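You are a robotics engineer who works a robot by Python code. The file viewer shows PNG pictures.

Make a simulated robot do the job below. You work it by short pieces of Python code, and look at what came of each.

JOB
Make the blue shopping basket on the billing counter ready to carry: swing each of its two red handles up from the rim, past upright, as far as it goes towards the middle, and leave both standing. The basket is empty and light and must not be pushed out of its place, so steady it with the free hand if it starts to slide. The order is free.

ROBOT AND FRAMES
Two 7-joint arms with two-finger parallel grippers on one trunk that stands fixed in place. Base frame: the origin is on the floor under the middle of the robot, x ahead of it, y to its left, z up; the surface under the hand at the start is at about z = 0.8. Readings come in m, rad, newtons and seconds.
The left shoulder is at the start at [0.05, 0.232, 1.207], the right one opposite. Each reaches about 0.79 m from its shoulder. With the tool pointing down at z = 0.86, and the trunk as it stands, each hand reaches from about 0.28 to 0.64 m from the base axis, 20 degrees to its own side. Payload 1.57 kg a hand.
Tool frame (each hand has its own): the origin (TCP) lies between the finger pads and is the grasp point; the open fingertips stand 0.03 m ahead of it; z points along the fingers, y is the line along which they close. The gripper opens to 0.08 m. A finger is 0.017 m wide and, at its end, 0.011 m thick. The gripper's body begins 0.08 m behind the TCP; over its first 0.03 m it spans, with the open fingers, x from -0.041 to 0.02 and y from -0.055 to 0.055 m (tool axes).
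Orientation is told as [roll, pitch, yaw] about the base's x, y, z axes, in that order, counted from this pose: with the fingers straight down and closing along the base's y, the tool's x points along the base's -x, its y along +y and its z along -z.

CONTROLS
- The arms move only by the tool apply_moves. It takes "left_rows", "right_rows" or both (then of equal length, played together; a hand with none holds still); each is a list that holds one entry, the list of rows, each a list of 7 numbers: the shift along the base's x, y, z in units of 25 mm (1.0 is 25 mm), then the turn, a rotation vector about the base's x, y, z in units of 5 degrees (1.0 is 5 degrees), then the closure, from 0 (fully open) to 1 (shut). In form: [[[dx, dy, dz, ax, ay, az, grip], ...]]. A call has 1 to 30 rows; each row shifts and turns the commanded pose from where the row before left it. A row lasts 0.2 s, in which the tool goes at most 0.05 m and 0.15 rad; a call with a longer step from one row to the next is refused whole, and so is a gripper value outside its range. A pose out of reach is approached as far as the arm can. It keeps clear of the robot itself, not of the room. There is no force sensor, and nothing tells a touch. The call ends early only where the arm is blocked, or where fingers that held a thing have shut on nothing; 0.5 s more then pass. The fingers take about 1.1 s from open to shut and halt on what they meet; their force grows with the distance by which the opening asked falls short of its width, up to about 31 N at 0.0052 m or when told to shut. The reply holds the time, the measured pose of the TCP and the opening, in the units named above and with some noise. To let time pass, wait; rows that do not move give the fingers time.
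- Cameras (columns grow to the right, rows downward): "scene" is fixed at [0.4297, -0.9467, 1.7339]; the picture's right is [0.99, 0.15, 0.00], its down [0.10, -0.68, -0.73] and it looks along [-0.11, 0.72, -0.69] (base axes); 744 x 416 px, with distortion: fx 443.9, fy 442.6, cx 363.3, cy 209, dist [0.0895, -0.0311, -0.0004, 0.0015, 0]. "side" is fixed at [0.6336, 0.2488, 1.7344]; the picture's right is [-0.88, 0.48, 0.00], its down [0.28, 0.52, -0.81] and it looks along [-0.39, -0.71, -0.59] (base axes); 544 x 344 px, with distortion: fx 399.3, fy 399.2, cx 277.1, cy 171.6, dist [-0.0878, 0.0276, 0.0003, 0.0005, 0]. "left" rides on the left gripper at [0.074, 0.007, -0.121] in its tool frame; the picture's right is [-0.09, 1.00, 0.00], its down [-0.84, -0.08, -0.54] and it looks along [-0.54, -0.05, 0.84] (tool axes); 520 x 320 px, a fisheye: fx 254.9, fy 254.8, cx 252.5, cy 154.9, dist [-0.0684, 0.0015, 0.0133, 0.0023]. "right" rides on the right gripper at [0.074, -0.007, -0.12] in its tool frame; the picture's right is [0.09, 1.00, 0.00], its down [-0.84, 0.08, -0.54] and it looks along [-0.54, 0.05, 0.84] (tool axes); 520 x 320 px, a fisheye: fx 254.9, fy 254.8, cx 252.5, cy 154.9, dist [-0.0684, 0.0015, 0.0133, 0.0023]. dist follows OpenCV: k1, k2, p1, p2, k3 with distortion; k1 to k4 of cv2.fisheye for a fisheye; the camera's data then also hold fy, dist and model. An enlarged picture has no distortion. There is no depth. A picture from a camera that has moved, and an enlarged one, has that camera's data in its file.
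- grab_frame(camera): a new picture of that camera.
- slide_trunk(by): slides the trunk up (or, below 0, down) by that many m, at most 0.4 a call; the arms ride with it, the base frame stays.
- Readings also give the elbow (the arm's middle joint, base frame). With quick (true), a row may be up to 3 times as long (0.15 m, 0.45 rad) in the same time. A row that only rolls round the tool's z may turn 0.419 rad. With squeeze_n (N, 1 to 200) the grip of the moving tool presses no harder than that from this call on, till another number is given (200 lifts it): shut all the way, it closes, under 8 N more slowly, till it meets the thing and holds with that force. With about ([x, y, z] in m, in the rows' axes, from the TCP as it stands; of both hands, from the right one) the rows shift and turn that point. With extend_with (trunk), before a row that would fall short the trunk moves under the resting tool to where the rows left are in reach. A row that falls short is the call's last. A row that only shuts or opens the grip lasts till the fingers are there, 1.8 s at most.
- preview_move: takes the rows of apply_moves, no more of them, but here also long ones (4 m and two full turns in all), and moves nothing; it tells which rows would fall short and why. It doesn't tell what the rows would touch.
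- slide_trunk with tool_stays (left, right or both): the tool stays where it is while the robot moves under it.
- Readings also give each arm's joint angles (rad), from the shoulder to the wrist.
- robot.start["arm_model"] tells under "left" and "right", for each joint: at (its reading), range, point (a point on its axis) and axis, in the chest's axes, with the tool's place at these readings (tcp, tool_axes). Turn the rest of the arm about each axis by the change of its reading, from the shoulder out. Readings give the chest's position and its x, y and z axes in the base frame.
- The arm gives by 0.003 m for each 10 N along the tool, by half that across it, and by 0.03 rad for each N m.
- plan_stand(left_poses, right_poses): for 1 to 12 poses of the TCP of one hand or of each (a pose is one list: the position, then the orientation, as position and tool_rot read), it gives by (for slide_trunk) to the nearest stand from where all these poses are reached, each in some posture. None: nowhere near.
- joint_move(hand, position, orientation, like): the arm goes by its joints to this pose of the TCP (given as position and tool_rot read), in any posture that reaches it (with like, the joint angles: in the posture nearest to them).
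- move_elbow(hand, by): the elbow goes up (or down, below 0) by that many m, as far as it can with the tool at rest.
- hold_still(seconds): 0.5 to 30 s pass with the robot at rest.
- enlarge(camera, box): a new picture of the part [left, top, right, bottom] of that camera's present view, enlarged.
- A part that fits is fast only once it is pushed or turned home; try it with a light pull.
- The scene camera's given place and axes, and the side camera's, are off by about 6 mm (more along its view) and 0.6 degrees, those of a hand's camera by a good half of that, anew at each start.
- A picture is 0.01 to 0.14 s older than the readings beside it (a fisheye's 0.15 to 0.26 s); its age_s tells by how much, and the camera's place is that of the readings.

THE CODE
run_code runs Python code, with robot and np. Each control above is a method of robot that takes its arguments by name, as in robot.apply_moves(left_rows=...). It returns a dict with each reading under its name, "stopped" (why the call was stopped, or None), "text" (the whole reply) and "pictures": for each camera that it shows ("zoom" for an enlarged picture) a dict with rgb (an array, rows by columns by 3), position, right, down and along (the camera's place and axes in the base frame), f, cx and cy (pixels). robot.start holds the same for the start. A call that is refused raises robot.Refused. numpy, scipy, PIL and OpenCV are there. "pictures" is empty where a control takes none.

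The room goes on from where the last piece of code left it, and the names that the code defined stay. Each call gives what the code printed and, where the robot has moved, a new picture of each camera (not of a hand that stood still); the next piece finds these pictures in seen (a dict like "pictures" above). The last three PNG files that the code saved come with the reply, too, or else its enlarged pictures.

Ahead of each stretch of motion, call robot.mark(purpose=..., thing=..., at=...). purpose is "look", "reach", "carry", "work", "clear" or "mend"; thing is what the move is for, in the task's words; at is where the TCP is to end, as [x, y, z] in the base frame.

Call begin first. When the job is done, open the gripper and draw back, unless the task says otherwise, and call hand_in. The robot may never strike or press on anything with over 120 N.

Request:
begin()

```text
The code runs in /workdir/runs/start0.
time: 0.0
left_position: [0.2844, -0.0053, 1.3635]
left_tool_rot: [-0.002, 0.0, 0.001]
left_opening: 0.08
left_joint angles: [2.464, 0.099, -1.403, 1.236, -0.731, 2.011, -1.726]
left_elbow: [0.2312, 0.244, 1.439]
right_position: [0.3254, -0.4676, 1.3206]
right_tool_rot: [-0.001, 0.0, -0.001]
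right_opening: 0.0798
right_joint angles: [2.257, -0.112, 1.304, 1.307, 0.935, 2.011, 1.703]
right_elbow: [0.2763, -0.2202, 1.3986]
trunk travel left (down, up): [-0.375, 0.067]
chest position: [-0.0003, -0.0011, 1.2068]
chest axes: [[1.0, 0.0, 0.0], [0.0, 1.0, 0.0], [0.0, 0.0, 1.0]]
at 0 s; pictures: scene, right, left, side
```

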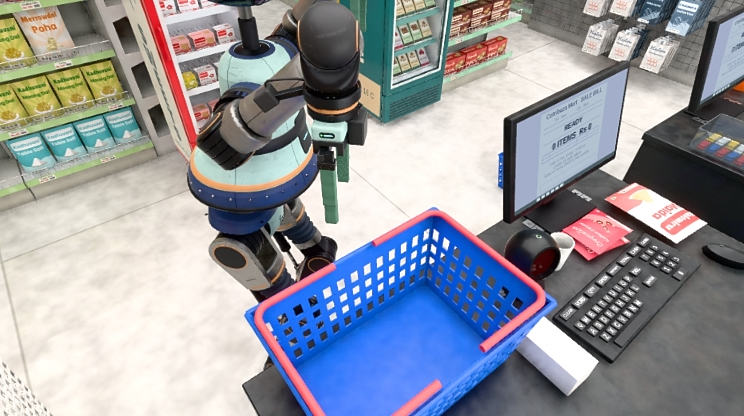

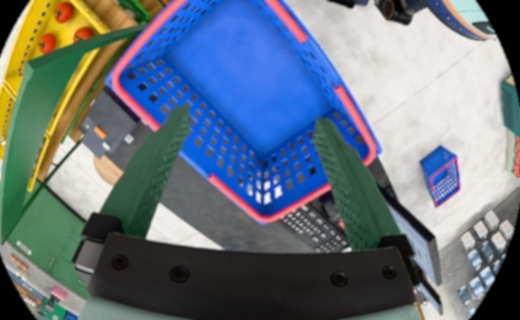

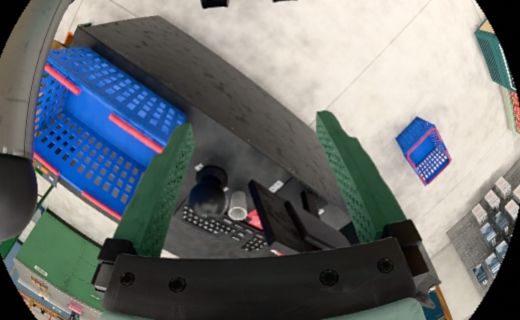

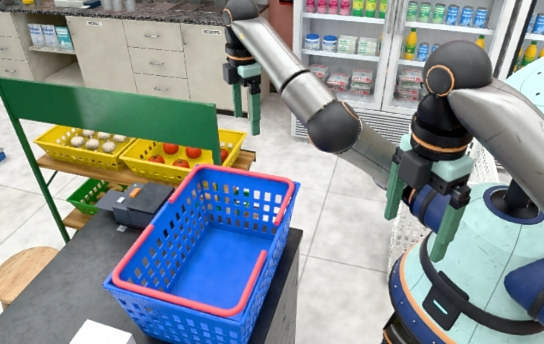

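```python
from PIL import Image
import cv2
print(robot.start.keys())
print(robot.start['arm_model'])
P0=robot.start['pictures']
for k,v in P0.items():
    print(k,{a:(b if a!='rgb' else b.shape) for a,b in v.items()})
z1=robot.enlarge(camera='scene',box=[230,190,570,416])
z2=robot.enlarge(camera='side',box=[90,150,320,344])
for z in (z1,z2):
    v=z['pictures']['zoom']
    print({a:(b if a!='rgb' else b.shape) for a,b in v.items()})
print(z1['text'])
```

```text
dict_keys(['stopped', 'text', 'time', 'left_position', 'left_tool_rot', 'left_opening', 'left_joint angles', 'left_elbow', 'right_position', 'right_tool_rot', 'right_opening', 'right_joint angles', 'right_elbow', 'trunk travel left (down, up)', 'chest position', 'chest axes', 'pictures', 'arm_model'])
{'left': {'at': [2.46406, 0.09966, -1.4029, 1.23552, -0.73217, 2.00992, -1.72543], 'range': [[-1.15192, 2.96706], [-0.40143, 2.56563], [-2.56563, 2.56563], [0.03491, 2.51327], [-2.86234, 2.86234], [-2.00713, 2.00713], [-3.00197, 3.00197]], 'point': [[0.05, 0.1677, 0.0], [0.05, 0.2321, 0.0], [0.1051, 0.2409, 0.0685], [0.2323, 0.2418, 0.2319], [0.2574, 0.1686, 0.2842], [0.2846, -0.0046, 0.3668], [0.2845, -0.0047, 0.3118]], 'axis': [[0.0, -1.0, 0.0], [-0.7791, 0.0, 0.6269], [-0.6238, -0.0995, -0.7752], [0.7785, -0.1663, -0.6051], [-0.1403, 0.8937, -0.4261], [0.9879, 0.1548, -0.0006], [0.0004, 0.0012, 1.0]], 'slides': [False, False, False, False, False, False, False], 'tcp': [0.2845, -0.0049, 0.1568], 'tool_axes': [[-1.0, -0.0008, 0.0004], [-0.0008, 1.0, -0.0012], [-0.0004, -0.0012, -1.0]]}, 'right': {'at': [2.25654, -0.11135, 1.30341, 1.30743, 0.93619, 2.00992, 1.70292], 'range': [[-1.15192, 2.96706], [-0.40143, 2.56563], [-2.56563, 2.56563], [0.03491, 2.51327], [-2.86234, 2.86234], [-2.00713, 2.00713], [-3.00197, 3.00197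]], 'point': [[0.05, -0.1677, 0.0], [0.05, -0.2321, 0.0], [0.118, -0.2223, 0.0556], [0.2748, -0.2185, 0.1908], [0.301, -0.2931, 0.2404], [0.324, -0.4669, 0.3232], [0.324, -0.467, 0.2682]], 'axis': [[0.0, -1.0, 0.0], [0.6332, 0.0, -0.774], [0.7692, 0.1112, 0.6293], [0.6335, -0.2626, -0.7278], [0.1188, -0.8965, 0.4269], [0.9913, 0.1317, 0.0006], [0.0009, -0.0018, -1.0]], 'slides': [False, False, False, False, False, False, False], 'tcp': [0.3242, -0.4672, 0.1132], 'tool_axes': [[-1.0, 0.0, -0.0009], [0.0, 1.0, -0.0018], [0.0009, -0.0018, -1.0]]}}
scene {'position': array([ 0.4297, -0.9467,  1.7339]), 'right': array([0.9894, 0.1455, 0.    ]), 'down': array([ 0.0997, -0.6784, -0.7279]), 'along': array([-0.1059,  0.7201, -0.6857]), 'f': 443.9, 'cx': 363.3, 'cy': 209.0, 'fy': 442.6, 'dist': array([ 0.0895, -0.0311, -0.0004,  0.0015,  0.    ]), 'model': 'radial', 'age_s': 0.09, 'rgb': (416, 744, 3)}
right {'position': array([ 0.2508, -0.4734,  1.44  ]), 'right': array([-0.0929,  0.9956, -0.0018]), 'down': array([0.8364, 0.0791, 0.5424]), 'along': array([ 0.5402,  0.0488, -0.8401]), 'f': 254.9, 'cx': 252.5, 'cy': 154.9, 'fy': 254.8, 'dist': array([-0.0684,  0.0015,  0.0133,  0.0023]), 'model': 'fisheye', 'age_s': 0.235, 'rgb': (320, 520, 3)}
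left {'position': array([0.212 , 0.0025, 1.4846]), 'right': array([ 9.090e-02,  9.958e-01, -8.000e-04]), 'down': array([ 0.8369, -0.0758,  0.5422]), 'along': array([ 0.5398, -0.0498, -0.8403]), 'f': 254.9, 'cx': 252.5, 'cy': 154.9, 'fy': 254.8, 'dist': array([-0.0684,  0.0015,  0.0133,  0.0023]), 'model': 'fisheye', 'age_s': 0.233, 'rgb': (320, 520, 3)}
side {'position': array([0.6336, 0.2488, 1.7344]), 'right': array([-0.8767,  0.4811,  0.    ]), 'down': array([ 0.2844,  0.5183, -0.8066]), 'along': array([-0.388 , -0.7071, -0.5912]), 'f': 399.3, 'cx': 277.1, 'cy': 171.6, 'fy': 399.2, 'dist': array([-0.0878,  0.0276,  0.0003,  0.0005,  0.    ]), 'model': 'radial', 'age_s': 0.078, 'rgb': (344, 544, 3)}
{'position': array([ 0.4297, -0.9467,  1.7339]), 'right': array([0.9894, 0.1455, 0.    ]), 'down': array([ 0.0997, -0.6784, -0.7279]), 'along': array([-0.1059,  0.7201, -0.6857]), 'f': 829.8, 'cx': 306.2, 'cy': 35.4, 'age_s': 0.09, 'rgb': (417, 744, 3)}
{'position': array([0.6336, 0.2488, 1.7344]), 'right': array([-0.8767,  0.4811,  0.    ]), 'down': array([ 0.2844,  0.5183, -0.8066]), 'along': array([-0.388 , -0.7071, -0.5912]), 'f': 688.5, 'cx': 401.3, 'cy': 38.0, 'age_s': 0.078, 'rgb': (346, 544, 3)}
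1.87 times; it has an f, cx and cy of its own
at 0 s; pictures: 002_zoom.png, 003_zoom.png
```

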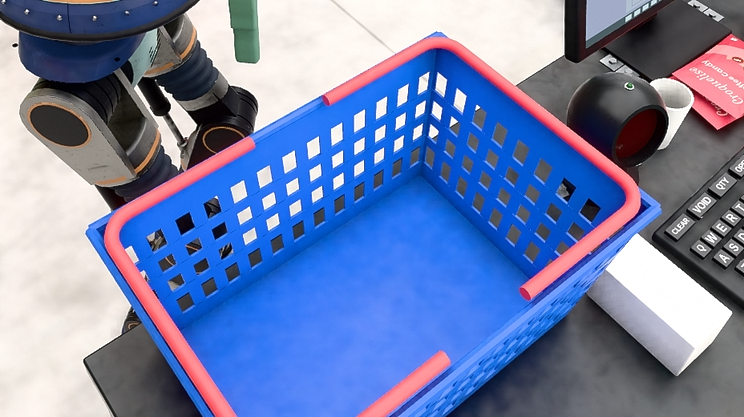

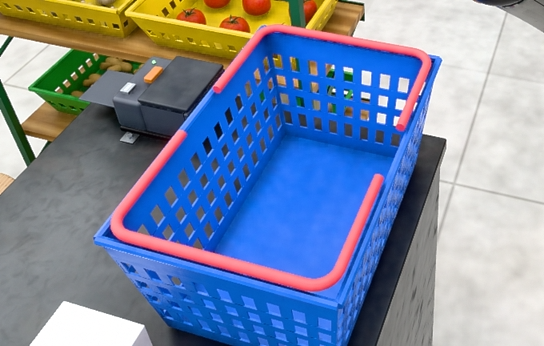

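```python
Z={}
def zoom(name,cam,box):
    z=robot.enlarge(camera=cam,box=box)['pictures']['zoom']
    Z[name]=z
    Image.fromarray(z['rgb']).save(name+'.png')
    print(name,z['f'],z['cx'],z['cy'],z['rgb'].shape)
    return z
Z['a']=z1['pictures']['zoom'];Z['b']=z2['pictures']['zoom']
zoom('s1','scene',[300,195,460,285])
zoom('s2','scene',[410,270,590,410])
zoom('s3','scene',[230,250,390,340])
```

```text
s1 2054.4 295.6 65.0 (417, 744, 3)
s2 1337.7 -30.7 -180.5 (417, 744, 3)
s3 2067.2 618.1 -190.4 (417, 744, 3)
at 0 s; pictures: s1.png, s2.png, s3.png
```

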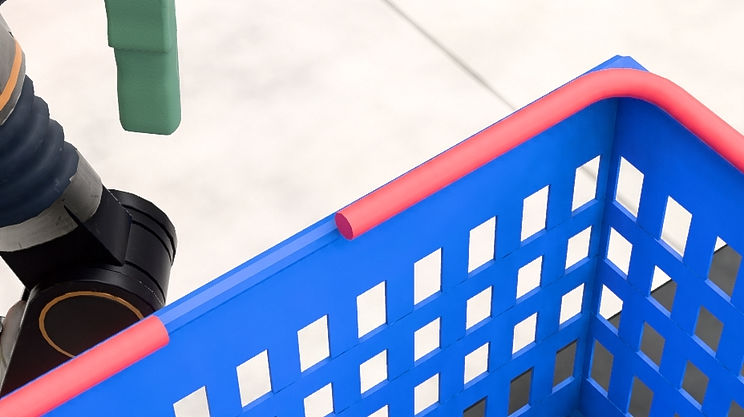

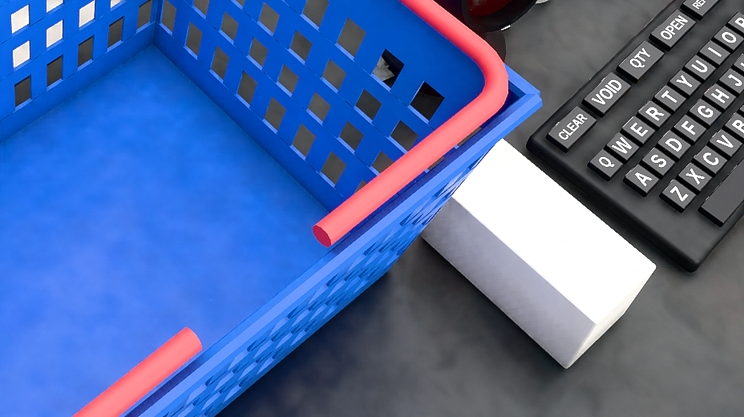

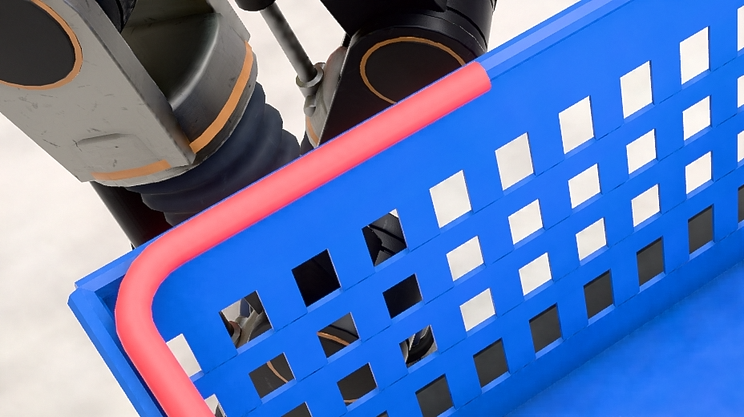

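```python
zoom('d1','side',[160,150,310,245])
zoom('d2','side',[95,215,275,329])
zoom('r1','right',[100,0,400,230])
```

```text
d1 1434.9 425.3 78.5 (346, 544, 3)
d2 1161.4 548.1 -126.6 (346, 544, 3)
r1 304.9 266.1 339.8 (520, 520, 3)
at 0 s; pictures: d1.png, d2.png, r1.png
```

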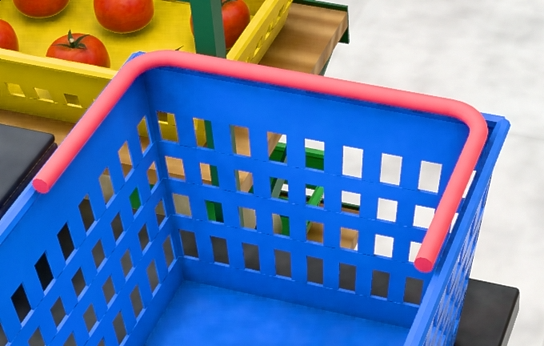

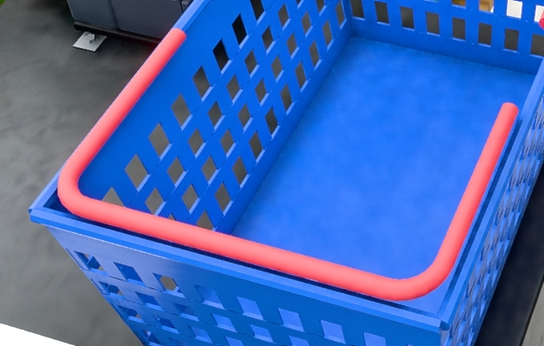

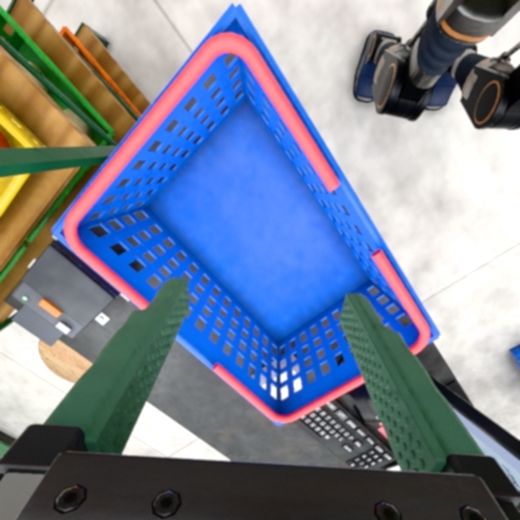

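```python
def ray(c,u,v):
    if isinstance(c,str): c=Z[c]
    if 'dist' in c:
        K=np.array([[c['f'],0,c['cx']],[0,c['fy'],c['cy']],[0,0,1]])
        p=np.array([[[u,v]]],float)
        q=(cv2.fisheye.undistortPoints(p,K,np.array(c['dist'])) if c['model']=='fisheye' else cv2.undistortPoints(p,K,np.array(c['dist'])))[0,0]
    else: q=[(u-c['cx'])/c['f'],(v-c['cy'])/c['f']]
    d=c['right']*q[0]+c['down']*q[1]+c['along']
    return np.array(c['position']),d/np.linalg.norm(d)
def proj(c,P):
    if isinstance(c,str): c=Z[c]
    P=np.atleast_2d(P)-c['position']
    X=np.stack([P@c['right'],P@c['down'],P@c['along']],1)
    if 'dist' in c:
        K=np.array([[c['f'],0,c['cx']],[0,c['fy'],c['cy']],[0,0,1]])
        if c['model']=='fisheye': return cv2.fisheye.projectPoints(X[None],np.zeros(3),np.zeros(3),K,np.array(c['dist']))[0][0]
        return cv2.projectPoints(X,np.zeros(3),np.zeros(3),K,np.array(c['dist']))[0][:,0]
    return np.stack([c['cx']+c['f']*X[:,0]/X[:,2],c['cy']+c['f']*X[:,1]/X[:,2]],1)
def tri(*obs):
    A=np.zeros((3,3));b=np.zeros(3);rs=[ray(*o) for o in obs]
    for o,d in rs:
        M=np.eye(3)-np.outer(d,d);A+=M;b+=M@o
    p=np.linalg.solve(A,b)
    return p,[round(float(np.linalg.norm(np.cross(p-o,d))),4) for o,d in rs]
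np.set_printoptions(precision=4,suppress=True)
print('An',tri(('s1',344,226),('d2',510,109)),tri(('s1',344,226),('d2',510,109),('r1',377,254)))
print('Af',tri(('s2',322,236),('d2',178,35)),tri(('s2',322,236),('d2',178,35),('r1',216,367)))
print('Bn',tri(('s1',160,331),('d1',423,265)),tri(('s1',160,331),('d1',423,265),('r1',335,187)))
print('Bf',tri(('s2',194,340),('d1',40,186)))
print('cAn',tri(('s1',621,55),('d2',447,326)),tri(('s1',621,55),('d2',447,326),('r1',439,335)))
print('cAf',tri(('s2',541,94),('d2',29,211)))
print('cBn',tri(('s3',71,289),('d1',507,119)),tri(('s3',71,289),('d1',507,119),('r1',236,4)))
print('cBf',tri(('r1',52,233),('d1',136,52)))
```

```text
An (array([ 0.358 , -0.3196,  1.0398]), [0.0018, 0.0018]) (array([ 0.3587, -0.3186,  1.0407]), [0.0022, 0.0021, 0.0016])
Af (array([ 0.5683, -0.5302,  1.04  ]), [0.0029, 0.0029]) (array([ 0.5685, -0.5291,  1.0403]), [0.003, 0.0031, 0.0013])
Bn (array([ 0.2865, -0.391 ,  1.0389]), [0.0021, 0.0021]) (array([ 0.2867, -0.3901,  1.0392]), [0.0023, 0.0021, 0.0011])
Bf (array([ 0.4972, -0.6019,  1.0398]), [0.0036, 0.0036])
cAn (array([ 0.4796, -0.1765,  1.0306]), [0.0021, 0.0021]) (array([ 0.4796, -0.1771,  1.0302]), [0.002, 0.0023, 0.0009])
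cAf (array([ 0.7098, -0.4073,  1.0334]), [0.0028, 0.0028])
cBn (array([ 0.1431, -0.5137,  1.0298]), [0.0024, 0.0024]) (array([ 0.1437, -0.5131,  1.0298]), [0.0021, 0.0029, 0.0012])
cBf (array([ 0.3721, -0.7378,  1.0369]), [0.0014, 0.0014])
at 0 s; pictures: none, as the robot has not moved
```

```python
from scipy.optimize import least_squares
from scipy.spatial import cKDTree
from scipy import ndimage as ndi
def redmask(rgb):
    r,g,b=[rgb[...,i].astype(int) for i in range(3)]
    return (r>180)&(r-g>60)&(b>g-8)&(r-b>40)
def handle_pts(C,yaw,h,W,L,rc,th,s,n=200):
    u=np.array([np.cos(yaw),np.sin(yaw),0]);w=np.array([np.sin(yaw),-np.cos(yaw),0]);zz=np.array([0,0,1.])
    d=s*u*np.cos(th)+zz*np.sin(th)
    a=np.linspace(0,np.pi/2,n//4)
    half=np.concatenate([np.stack([np.linspace(0,L-rc,n),np.full(n,W)],1),np.stack([L-rc+rc*np.sin(a),W-rc+rc*np.cos(a)],1),np.stack([np.full(n,L),np.linspace(W-rc,0,n)],1)])
    q=np.concatenate([half,half[::-1]*[1,-1]])
    return C+s*h*u+q[:,:1]*d+q[:,1:]*w
C0=np.array([.4275,-.4607,1.0397]);yaw0=np.radians(45.1)
def ridge(rgb,minw=2.5):
    m=redmask(rgb);m=ndi.binary_closing(m,iterations=2)
    dt=ndi.gaussian_filter(ndi.distance_transform_edt(m),1.0)
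    rx=(dt>=np.roll(dt,1,1))&(dt>=np.roll(dt,-1,1))&(2*dt-np.roll(dt,1,1)-np.roll(dt,-1,1)>0.25)
    ry=(dt>=np.roll(dt,1,0))&(dt>=np.roll(dt,-1,0))&(2*dt-np.roll(dt,1,0)-np.roll(dt,-1,0)>0.25)
    v,u=np.nonzero((rx|ry)&(dt>minw))
    return np.stack([u,v],1).astype(float),dt[v,u]
data={}
for k in ['a','b','s1','s2','s3','d1','d2','r1']:
    pts,wd=ridge(Z[k]['rgb'])
    M=np.concatenate([handle_pts(C0,yaw0,.0505,.149,.17,.03,0,s) for s in (1,-1)])
    dd,ii=cKDTree(proj(k,M)).query(pts)
    dist=(M[ii]-Z[k]['position'])@Z[k]['along']
    ok=dd*dist/Z[k]['f']<0.012
    data[k]=pts[ok]
    print(k,ok.sum(),np.median((wd[ok]+.5)*dist[ok]/Z[k]['f']))
def res(x):
    M=np.concatenate([handle_pts(x[:3],x[3],.0505,x[4],x[5],x[6],x[7+i],s) for i,s in enumerate((1,-1))])
    out=[]
    for k,p in data.items():
        off=x[9:12] if k in('a','s1','s2','s3') else x[12:15] if k in('b','d1','d2') else x[15:18]
        dd,ii=cKDTree(proj(k,M+off)).query(p)
        out.append(dd*((M[ii]-Z[k]['position'])@Z[k]['along'])/Z[k]['f'])
    out.append(x[9:15]*.5);out.append(x[15:18]*1.3)
    return np.concatenate(out)*1000
x0=np.r_[C0,yaw0,.149,.17,.03,0,0,np.zeros(9)]
r=least_squares(res,x0,loss='soft_l1',diff_step=None,x_scale=0.01)
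print(r.x,np.degrees(r.x[[3,7,8]]),np.median(np.abs(r.fun)))
xf=r.x
```

```text
a 915 0.006663044433973192
b 716 0.00638805741370968
s1 614 0.006734007698018323
s2 473 0.007072340771355198
s3 527 0.006757460235430568
d1 656 0.006317534995244267
d2 731 0.006638798134499238
r1 757 0.00711030710356209
[ 0.4262 -0.4601  1.0487  0.7848  0.1472  0.1761  0.0317  0.0012 -0.0004
  0.0036 -0.006  -0.0009  0.0007  0.0061 -0.0012 -0.0004  0.0004 -0.0051] [44.9659  0.0716 -0.0201] 0.39350573324735705
at 0 s; pictures: none, as the robot has not moved
```

```python
zoom('s4','scene',[480,270,590,332])
zoom('s5','scene',[225,290,335,352])
zoom('d3','side',[195,280,285,337])
for k in('s4','s5','d3'):
    im=Image.fromarray(Z[k]['rgb']);im.resize((im.width*2,im.height*2),Image.LANCZOS).save(k+'.png')
```

```text
s4 2987.9 -760.8 -403.0 (417, 744, 3)
s5 2999.5 929.8 -543.7 (417, 744, 3)
d3 2324.5 492.2 -635.3 (346, 544, 3)
at 0 s; pictures: s4.png, s5.png, d3.png
```

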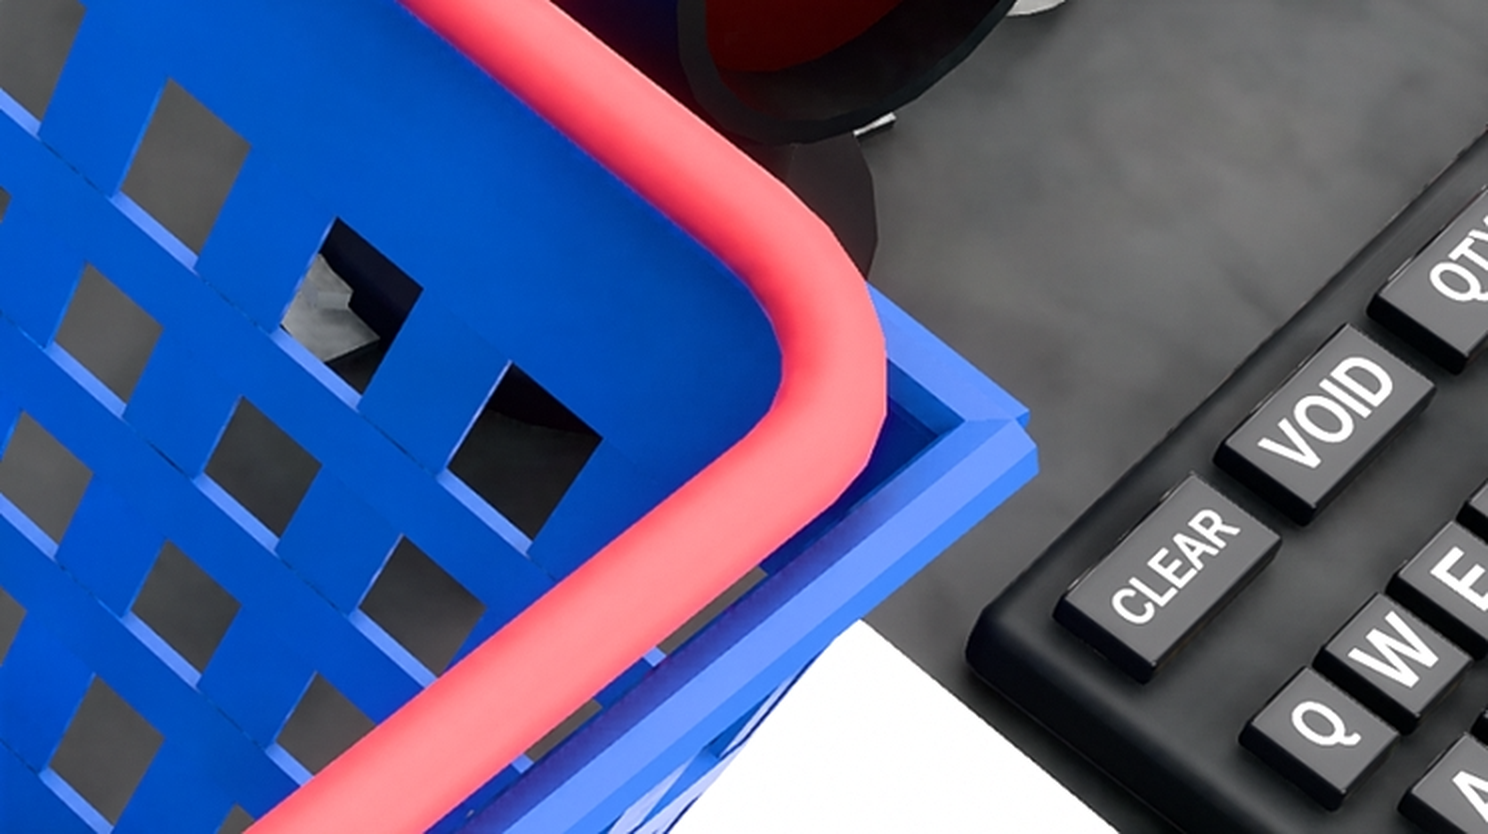

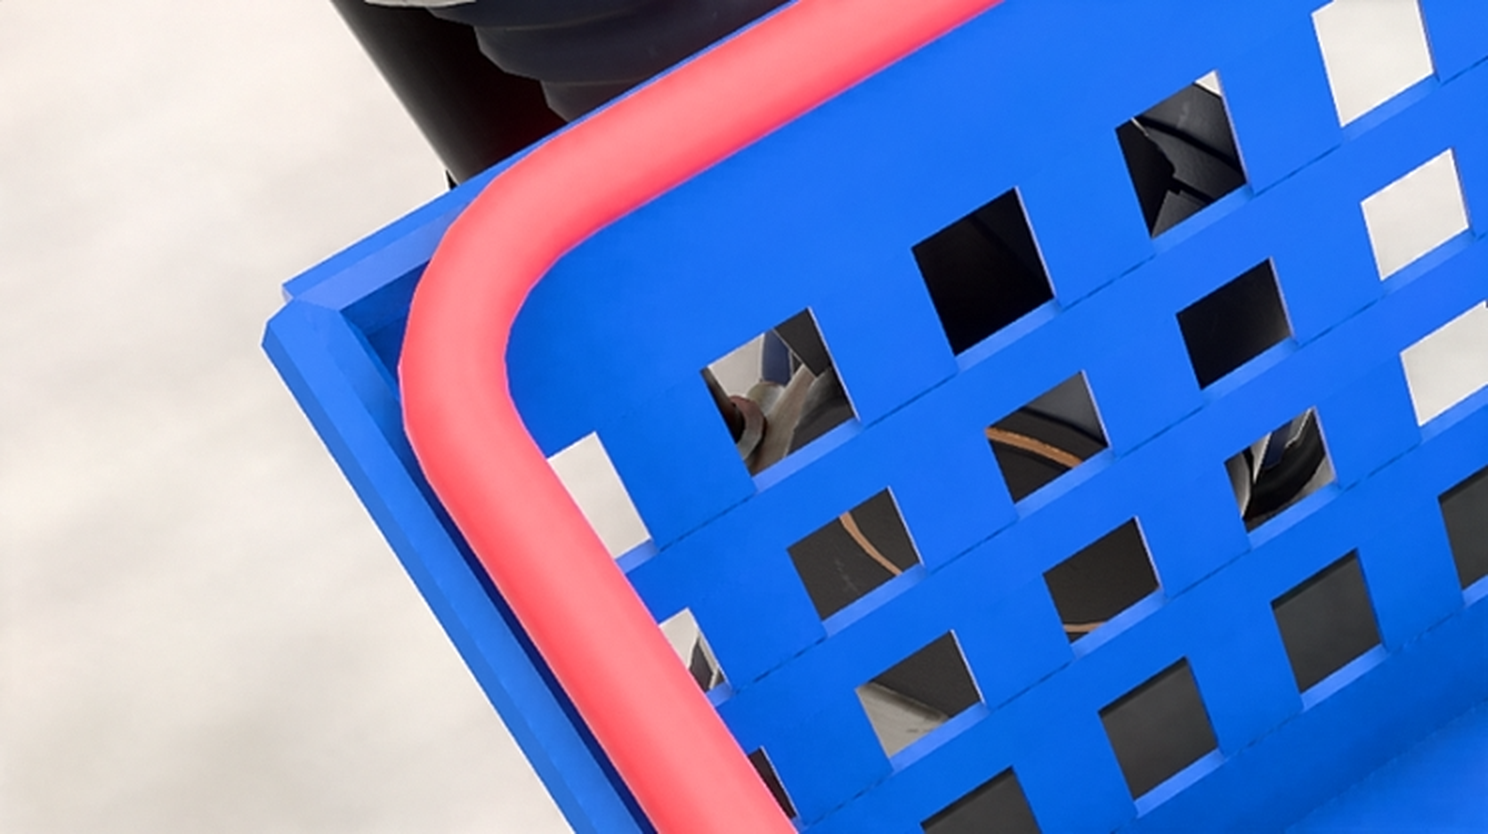

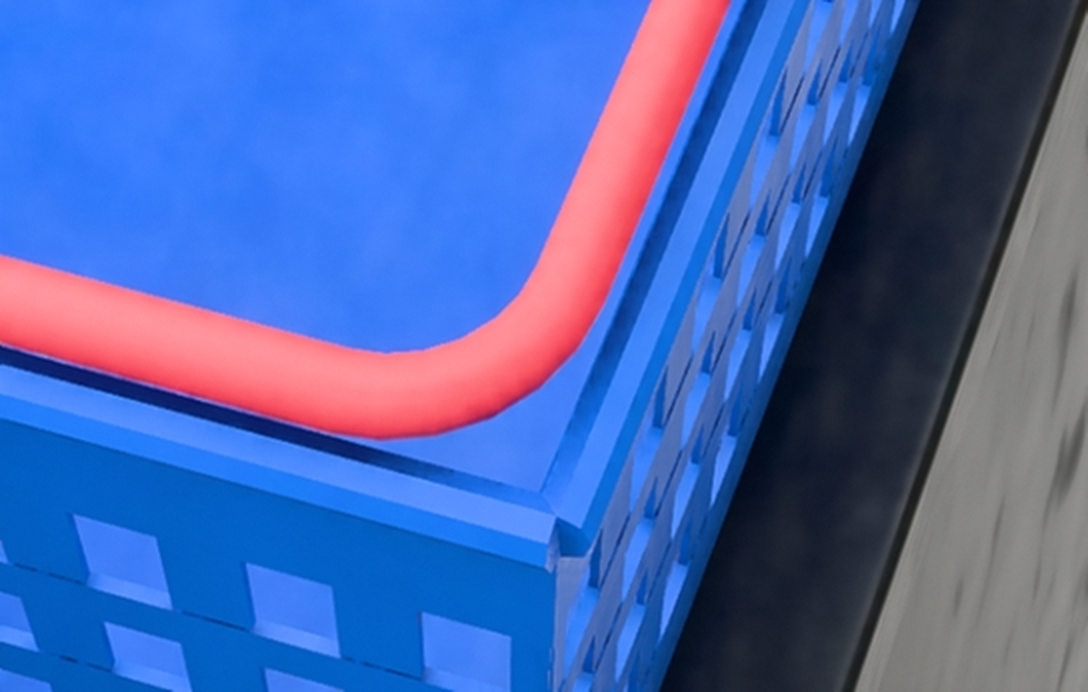

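```python
zoom('s6','scene',[365,195,475,257])
zoom('d4','side',[90,250,180,307])
zoom('d5','side',[245,170,335,227])
zoom('d6','side',[155,152,245,209])
for k in('s6',):
    im=Image.fromarray(Z[k]['rgb']);im.resize((im.width*2,im.height*2),Image.LANCZOS).save(k+'.png')
im=Image.fromarray(np.concatenate([Z['d4']['rgb'],Z['d5']['rgb']],0));im.resize((im.width*2,im.height*2),Image.LANCZOS).save('d45.png')
im=Image.fromarray(Z['d6']['rgb']);im.resize((im.width*2,im.height*2),Image.LANCZOS).save('d6.png')
```

```text
s6 2976.5 -5.8 94.3 (417, 744, 3)
d4 2294.6 1106.5 -454.8 (346, 544, 3)
d5 2405.6 194.0 10.1 (346, 544, 3)
d6 2383.0 735.7 119.1 (346, 544, 3)
at 0 s; pictures: s6.png, d45.png, d6.png
```

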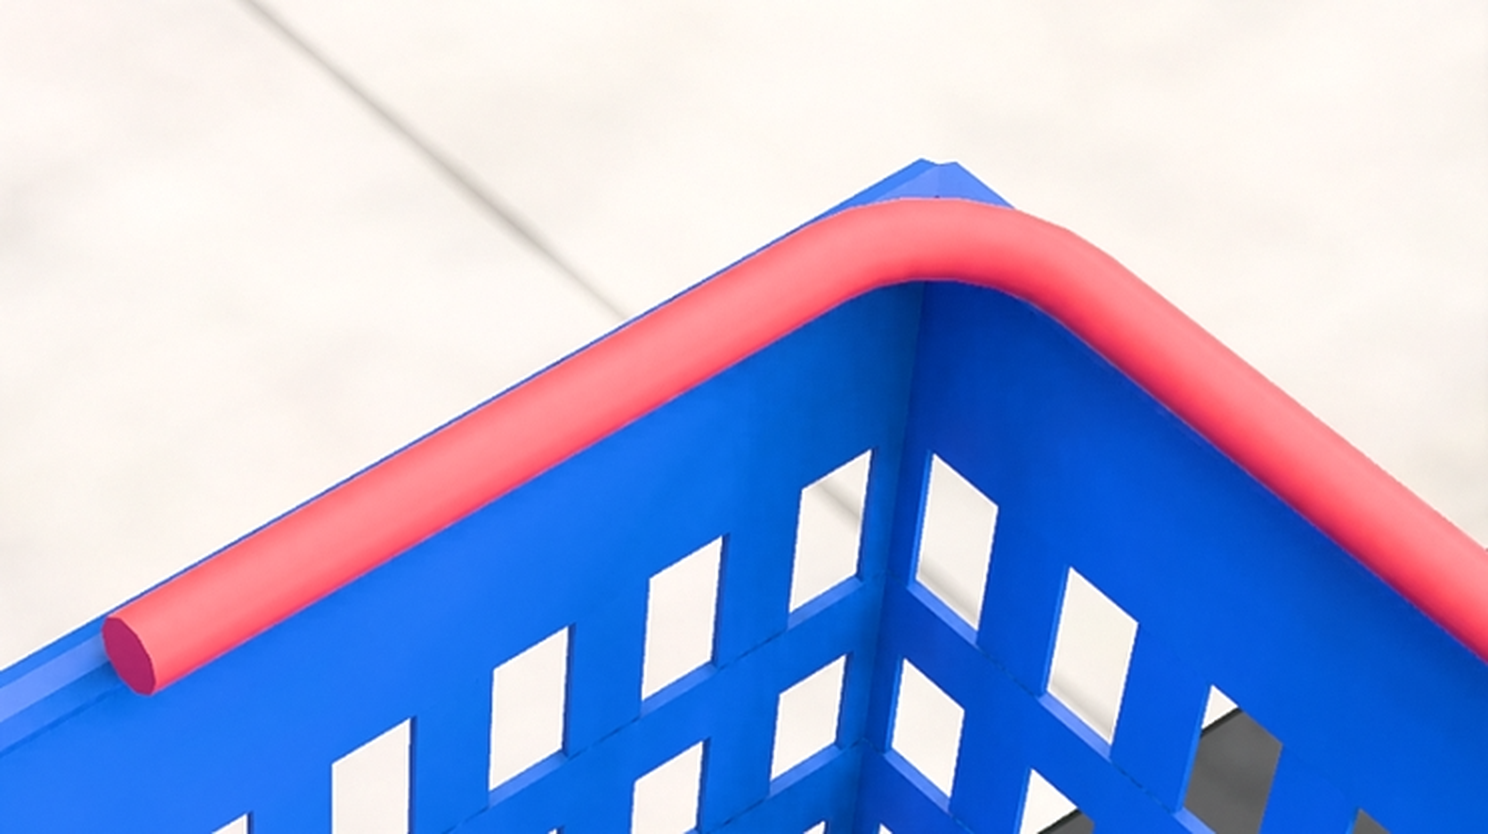

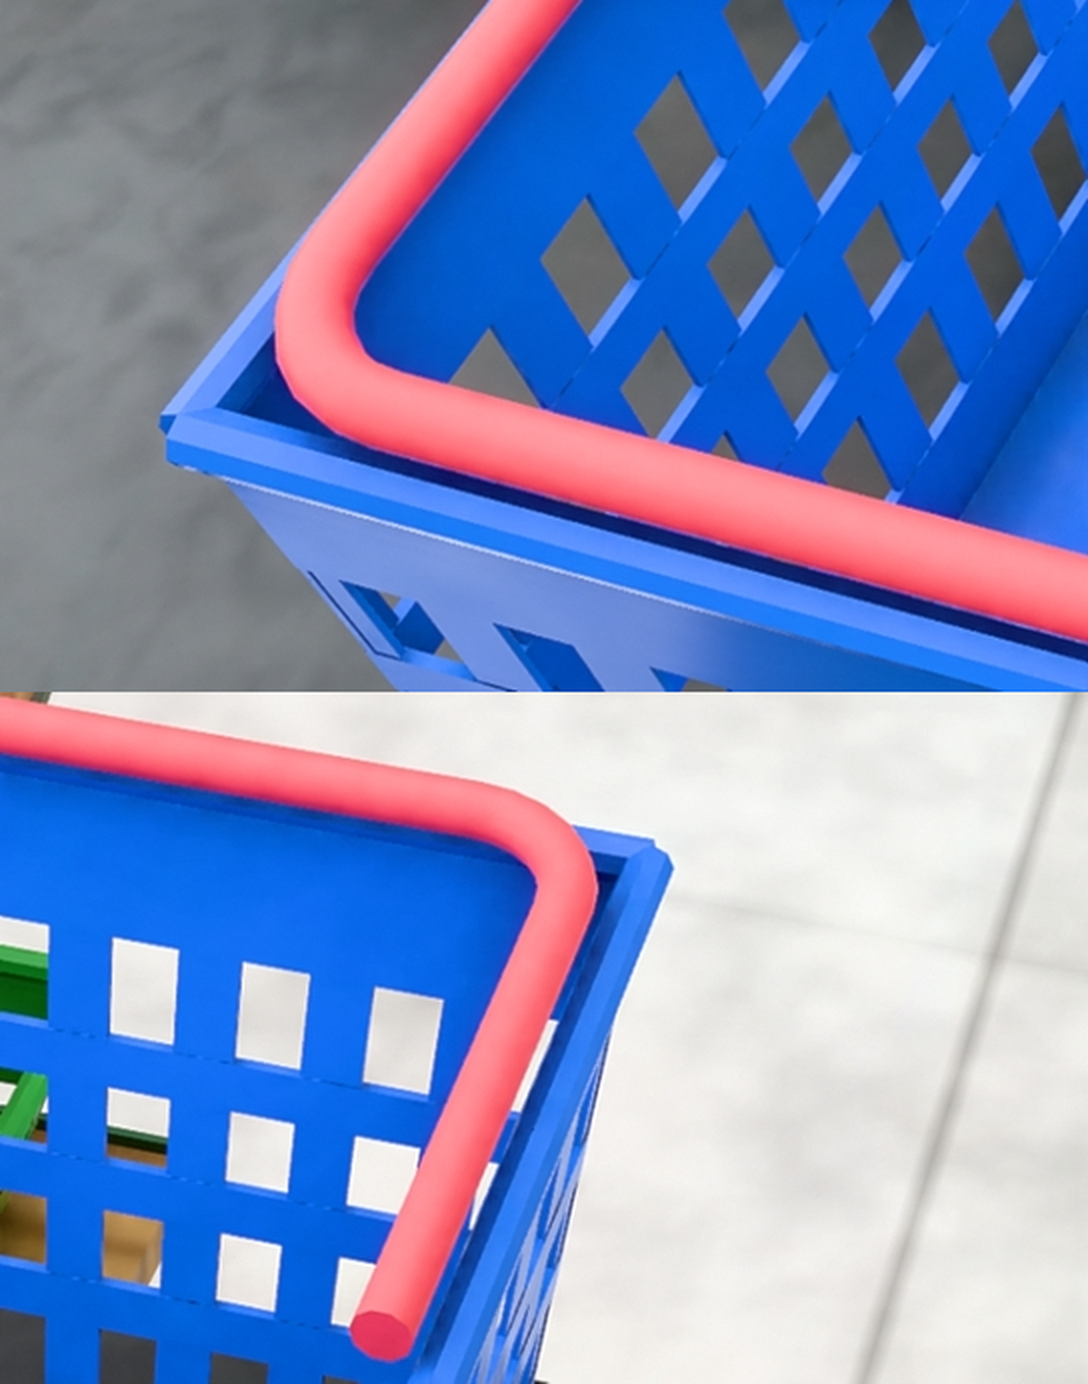

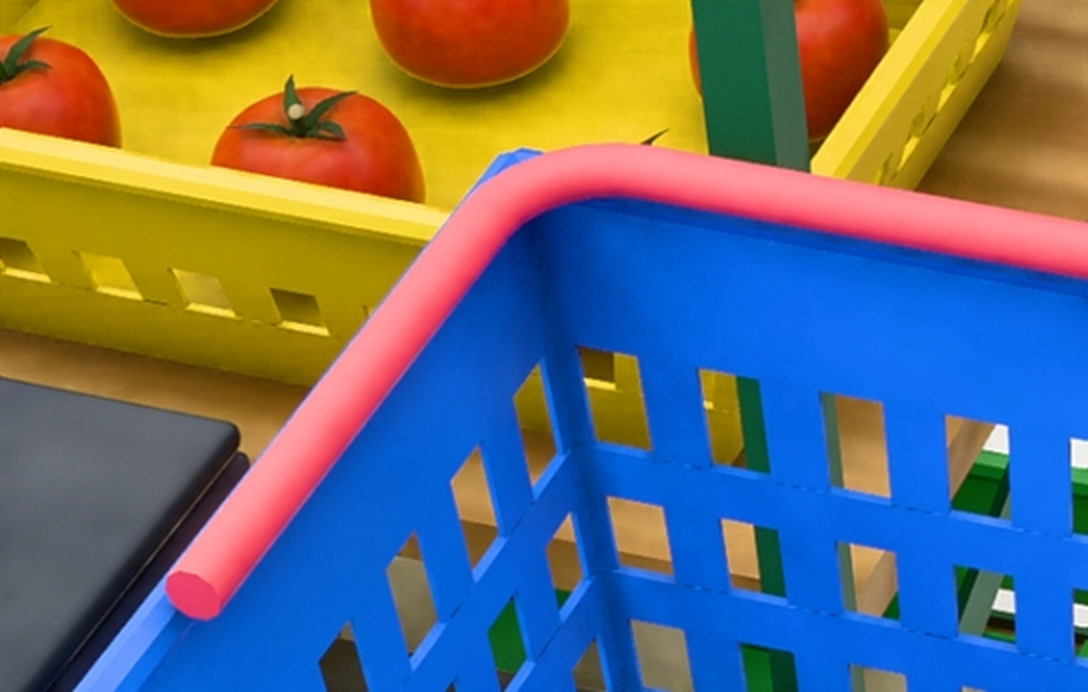

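```python
from scipy.spatial.transform import Rotation as Rot
zoom('l1','left',[25,40,195,225])
def redmask(rgb):
    r,g,b=[ndi.gaussian_filter(rgb[...,i].astype(float),0.6) for i in range(3)]
    return (r>130)&(r-g>42)&(b>g-5)&(r-b>-25)
def edges(c):
    m=redmask(c['rgb'])
    v,u=np.nonzero(m[:,1:]!=m[:,:-1]);p1=np.stack([u+.5,v],1)
    v,u=np.nonzero(m[1:]!=m[:-1]);p2=np.stack([u,v+.5],1)
    return np.concatenate([p1,p2])
def adj(c,d):
    R=Rot.from_rotvec(d[3:]).as_matrix();c=dict(c)
    c['position']=c['position']+d[:3]
    for k in('right','down','along'):c[k]=R@c[k]
    return c
def rays(c,p):
    if 'dist' in c:
        K=np.array([[c['f'],0,c['cx']],[0,c['fy'],c['cy']],[0,0,1]])
        pp=p[:,None].astype(float)
        q=(cv2.fisheye.undistortPoints(pp,K,np.array(c['dist'])) if c['model']=='fisheye' else cv2.undistortPoints(pp,K,np.array(c['dist'])))[:,0]
    else:q=(p-[c['cx'],c['cy']])/c['f']
    d=q[:,:1]*c['right']+q[:,1:]*c['down']+c['along']
    return d/np.linalg.norm(d,axis=1)[:,None]
def raydist(c,p,M):
    V=M-c['position'];n=np.linalg.norm(V,axis=1)
    dd,ii=cKDTree(V/n[:,None]).query(rays(c,p))
    return dd*n[ii],ii
cam={'s':0,'d':1,'r':2,'l':3}
E={}
M0=np.concatenate([handle_pts(C0+[0,0,.002],yaw0,.0505,.148,.175,.03,0,s) for s in (1,-1)])
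for k in ['s2','s3','s4','s5','s6','d2','d3','d4','d5','d6','r1','l1']:
    p=edges(Z[k]);d,ii=raydist(Z[k],p,M0);j=ii%900
    p=p[(d<0.017)&(j>20)&(j<880)]
    E[k]=p[np.random.default_rng(0).permutation(len(p))[:150]];print(k,len(p),end='; ')
h2=lambda u,v:(u/2-.25,v/2-.25)
PT=[('s4',h2(1015,419),'c',1,1),('s5',h2(293,299),'c',-1,-1),('d3',h2(556,517),'c',1,-1),('s6',h2(939,165),'c',1,-1),('d4',h2(176,416),'c',1,1),('d5',h2(654,847-692),'c',-1,-1),('d6',h2(521,150),'c',-1,1),
('s6',h2(129,656),'e',1,-1),('s2',(322,236),'e',1,1),('d5',h2(381,1337-692),'e',-1,-1),('d6',h2(193,596),'e',-1,1)]
def res(x):
    C,yaw,h,W,L,rc,rr,U,Wd,dz=x[:3],*x[3:12]
    D=x[12:].reshape(4,6)
    u=np.array([np.cos(yaw),np.sin(yaw),0]);w=np.array([np.sin(yaw),-np.cos(yaw),0])
    M=np.concatenate([handle_pts(C,yaw,h,W,L,rc,0,s,400) for s in (1,-1)])
    out=[]
    for k,p in E.items():
        d,_=raydist(adj(Z[k],D[cam[k[0]]]),p,M);e=(d-rr)/0.0005
        out.append(np.sign(e)*np.sqrt(np.log1p(e*e))*.3)
    for k,px,t,a,b in PT:
        P=C+(a*U*u+b*Wd*w+[0,0,dz] if t=='c' else a*h*u+b*W*w)
        out.append((proj(adj(Z[k],D[cam[k[0]]]),P)[0]-px)/1.0)
    sg=np.array([[.005]*3+[.007]*3]*2+[[.003]*3+[.005]*3]*2)
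    out.append((D/sg).ravel())
    return np.concatenate(out)
x0=np.r_[C0+[0,0,.002],yaw0,.0505,.148,.175,.03,.008,.235,.16,-.006,np.zeros(24)]
r=least_squares(lambda y:res(y-1),x0+1,diff_step=2e-5,x_scale=.01)
xf=r.x-1;sd=np.sqrt(np.diag(np.linalg.inv(r.jac.T@r.jac)))
print();print(xf[:12]);print(sd[:12]);print(xf[12:].reshape(4,6));print(r.cost,r.fun[-46:-24])
```

```text
l1 386.9 609.2 328.1 (520, 520, 3)
s2 1189; s3 1406; s4 1691; s5 1559; s6 2035; d2 1895; d3 1185; d4 1597; d5 1300; d6 1346; r1 2253; l1 1201; 
[ 0.434  -0.4609  1.0494  0.7849  0.0494  0.1474  0.1773  0.0308  0.0069
  0.2341  0.159  -0.0076]
[0.0018 0.0018 0.0027 0.0025 0.0003 0.0006 0.0007 0.0005 0.0001 0.0009
 0.0006 0.0002]
[[ 0.0014  0.0038  0.0012  0.0017 -0.0012 -0.0036]
 [ 0.0021 -0.0044  0.0059  0.0011 -0.003   0.0056]
 [ 0.0043 -0.0009  0.0044 -0.0012 -0.0082  0.0019]
 [-0.0023  0.0024 -0.0034  0.0085  0.0047 -0.0033]]
56.81859826079739 [-0.0607 -0.1936 -0.3847  0.1889 -0.2971  0.6766  0.575   0.3452  0.1173
 -0.7571 -0.924  -0.7526 -2.6784  0.9783 -0.6963 -0.2218 -0.3338 -0.1831
 -0.1386 -0.3601 -0.1874 -0.9857]
at 0 s; pictures: l1.png
```

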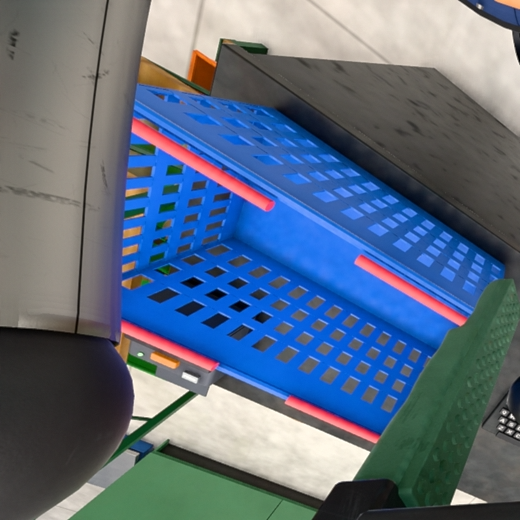

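```python
print('sign top corner',tri((P0['side'],215,104),(P0['right'],28,62)))
print('monitor top corner',tri((P0['scene'],505,118),(P0['left'],251,180)))
C=np.array([.432,-.461,1.047]);yaw=np.radians(45);hh=.0494;L=.177
U=np.array([np.cos(yaw),np.sin(yaw),0]);Wv=np.array([np.sin(yaw),-np.cos(yaw),0]);ZZ=np.array([0,0,1.])
R0=np.diag([-1.,1,-1])
def Rtool(s,phi):
    phi=np.radians(phi);z=s*U*np.sin(phi)-ZZ*np.cos(phi);x=-Wv
    return np.stack([x,np.cross(z,x),z],1)
def rpy(R):return Rot.from_matrix(R@R0.T).as_euler('xyz')
def Rm(e):return Rot.from_euler('xyz',e).as_matrix()@R0
def bar(s,th):
    th=np.radians(th);return C+s*U*(hh+L*np.cos(th))+ZZ*L*np.sin(th)
def gpose(s,th,phi,depth):
    R=Rtool(s,phi);return bar(s,th)-R[:,2]*(.03-depth),R
cmd=[np.array([.3245,-.4675,1.3205]),R0.copy()]
def mkrows(poses,start=None):
    p,R=start or cmd;rows=[]
    for q,S,g in poses:
        rows.append([*map(float,(q-p)/.025),*map(float,np.degrees(Rot.from_matrix(S@R.T).as_rotvec())/5),float(g)]);p,R=q,S
    return rows
def go(poses,**kw):
    global last
    last=robot.apply_moves(right_rows=[mkrows(poses)],**kw)
    cmd[0],cmd[1]=poses[-1][0].copy(),poses[-1][1].copy()
    print(last['stopped'],'cmd',cmd[0],rpy(cmd[1]))
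    print({k:last[k] for k in last if k.startswith('right') or k in('time','chest position')})
    return last
def curve(ctrl,Ra,Rb,ga,gb,n,ease=True):
    from math import comb
    m=len(ctrl)-1;rv=Rot.from_matrix(Rb@Ra.T).as_rotvec();out=[]
    for i in range(1,n+1):
        t=i/n
        if ease:t=.5*t+.5*(3*t*t-2*t**3)
        p=sum(comb(m,j)*t**j*(1-t)**(m-j)*np.array(ctrl[j]) for j in range(m+1))
        out.append((p,Rot.from_rotvec(rv*t).as_matrix()@Ra,ga+(gb-ga)*min(1,t*1.3)))
    return out
G=lambda o:1-o/.08
PHI=18
pA,RA=gpose(1,0,PHI,-.022)
path=curve([cmd[0],pA-RA[:,2]*.13,pA],cmd[1],RA,0,G(.034),13)
print(np.abs(np.array(mkrows(path))).max(0))
sw=[(*gpose(1,t,PHI,.01),.8) for t in (0,15,30,45,60,75,90,105)]
swB=[(*gpose(-1,t,PHI,.01),.8) for t in (0,20,40,60,80,105)]
print(robot.preview_move(right_rows=[mkrows(path+sw+[(sw[-1][0]+[0,0,.04],Rtool(1,5),.5)]+swB)])['text'])
```

```text
sign top corner (array([ 0.2853, -0.764 ,  1.2062]), [0.0, 0.0])
monitor top corner (array([ 0.5723, -0.016 ,  1.1327]), [0.0657, 0.0657])
[1.226  0.7014 0.8652 0.3277 0.1357 0.8571 0.575 ]
right hand would fall short: row 11, 12, 13, 14, 15, 16, 17, 18 (row 11: joint 7 at its end (1 is at the shoulder); short by 0.014 m and 0.052 rad; another posture of the arm reaches the last pose; with extend_with the robot looks for a place from which the rows are in reach)
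at 0 s; pictures: scene, side
```

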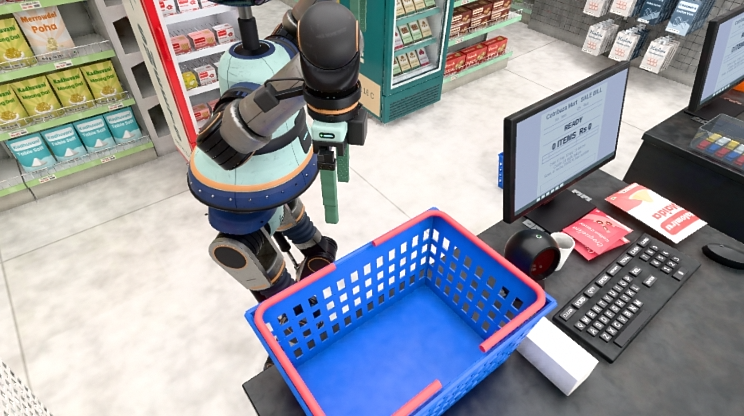

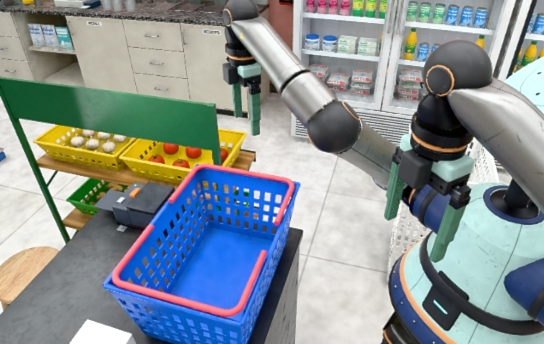

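```python
def Rtool(s,phi):
    phi=np.radians(phi);z=s*U*np.sin(phi)-ZZ*np.cos(phi);x=Wv
    return np.stack([x,np.cross(z,x),z],1)
pA,RA=gpose(1,0,PHI,-.022)
path=curve([cmd[0],pA-RA[:,2]*.13,pA],cmd[1],RA,0,G(.034),21)
rw=np.array(mkrows(path));print(np.abs(rw).max(0),np.radians(np.linalg.norm(rw[:,3:6],axis=1).max()*5),rw.sum(0))
sw=[(*gpose(1,t,PHI,.01),.8) for t in (0,15,30,45,60,75,90,105)]
swB=[(*gpose(-1,t,PHI,.01),.8) for t in (0,20,40,60,80,105)]
print(robot.preview_move(right_rows=[mkrows(path)])['text'])
print(robot.preview_move(right_rows=[mkrows(path[::2]+sw+[(sw[-1][0]+[0,0,.04],Rtool(1,5),.5)]+swB)])['text'])
print('sign far top',tri((P0['side'],0,79),(P0['right'],3,240)))
print('sign bottom near',tri((P0['side'],220,165),(P0['right'],82,56)))
print('monitor',tri((P0['scene'],628,62),(P0['left'],251,180)),tri((P0['scene'],505,118),(P0['left'],251,180)),tri((P0['scene'],505,222),(P0['left'],251,180)),tri((P0['scene'],505,118),(P0['right'],388,195)))
print('scanner',tri((P0['scene'],532,252),(P0['left'],208,197)))
```

```text
[0.7594 0.436  0.5368 0.1043 0.2519 1.5902 0.575 ] 0.14079225640667747 [10.2491  6.2091 -8.9618 -1.7534 -4.2331 26.7269  7.5761]
every row is in reach
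every row is in reach
sign far top (array([ 0.8763, -1.3491,  1.192 ]), [0.0072, 0.0072])
sign bottom near (array([ 0.304 , -0.7873,  1.0026]), [0.0306, 0.0306])
monitor (array([ 0.6618, -0.0385,  1.2191]), [0.1885, 0.1885]) (array([ 0.5723, -0.016 ,  1.1327]), [0.0657, 0.0657]) (array([ 0.6843, -0.0465,  0.8835]), [0.0025, 0.0025]) (array([ 0.5527, -0.1713,  1.1956]), [0.0783, 0.0783])
scanner (array([ 0.7236, -0.1803,  0.9144]), [0.0038, 0.0038])
at 0 s; pictures: scene, side
```

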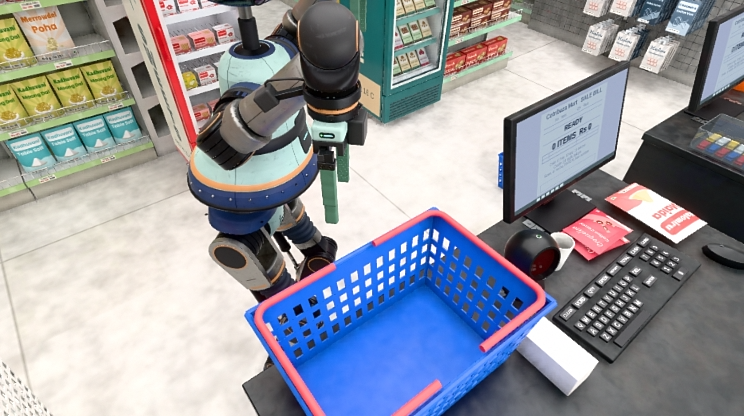

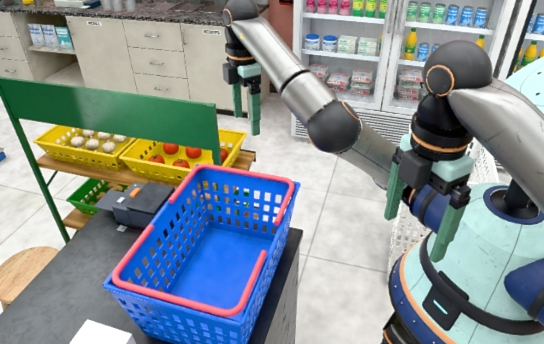

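```python
robot.mark(purpose='reach',thing='first red handle of the basket',at=gpose(1,0,PHI,.01)[0].tolist())
go(path)
zoom('sA','scene',[440,205,550,285])
zoom('dA','side',[125,260,235,330])
zoom('rA','right',[160,50,360,210])
```

```text
None cmd [ 0.5807 -0.3123  1.0965] [-0.3142  0.      2.3562]
{'time': 4.6, 'right_position': [0.5809, -0.3117, 1.0951], 'right_tool_rot': [-0.32, -0.003, 2.352], 'right_opening': 0.0341, 'right_joint angles': [2.075, -0.213, 2.182, 1.15, 1.236, 1.37, 0.009], 'right_elbow': [0.3133, -0.1878, 1.3363], "right joints allow a turn about the tool's z of": [2.967, -3.142], 'chest position': [-0.0007, -0.0006, 1.2059]}
sA 2318.3 -307.0 20.7 (417, 744, 3)
dA 1874.2 737.7 -417.5 (346, 544, 3)
rA 572.2 237.3 329.4 (520, 520, 3)
at 5 s; pictures: scene, right, side, sA.png, dA.png, rA.png
```

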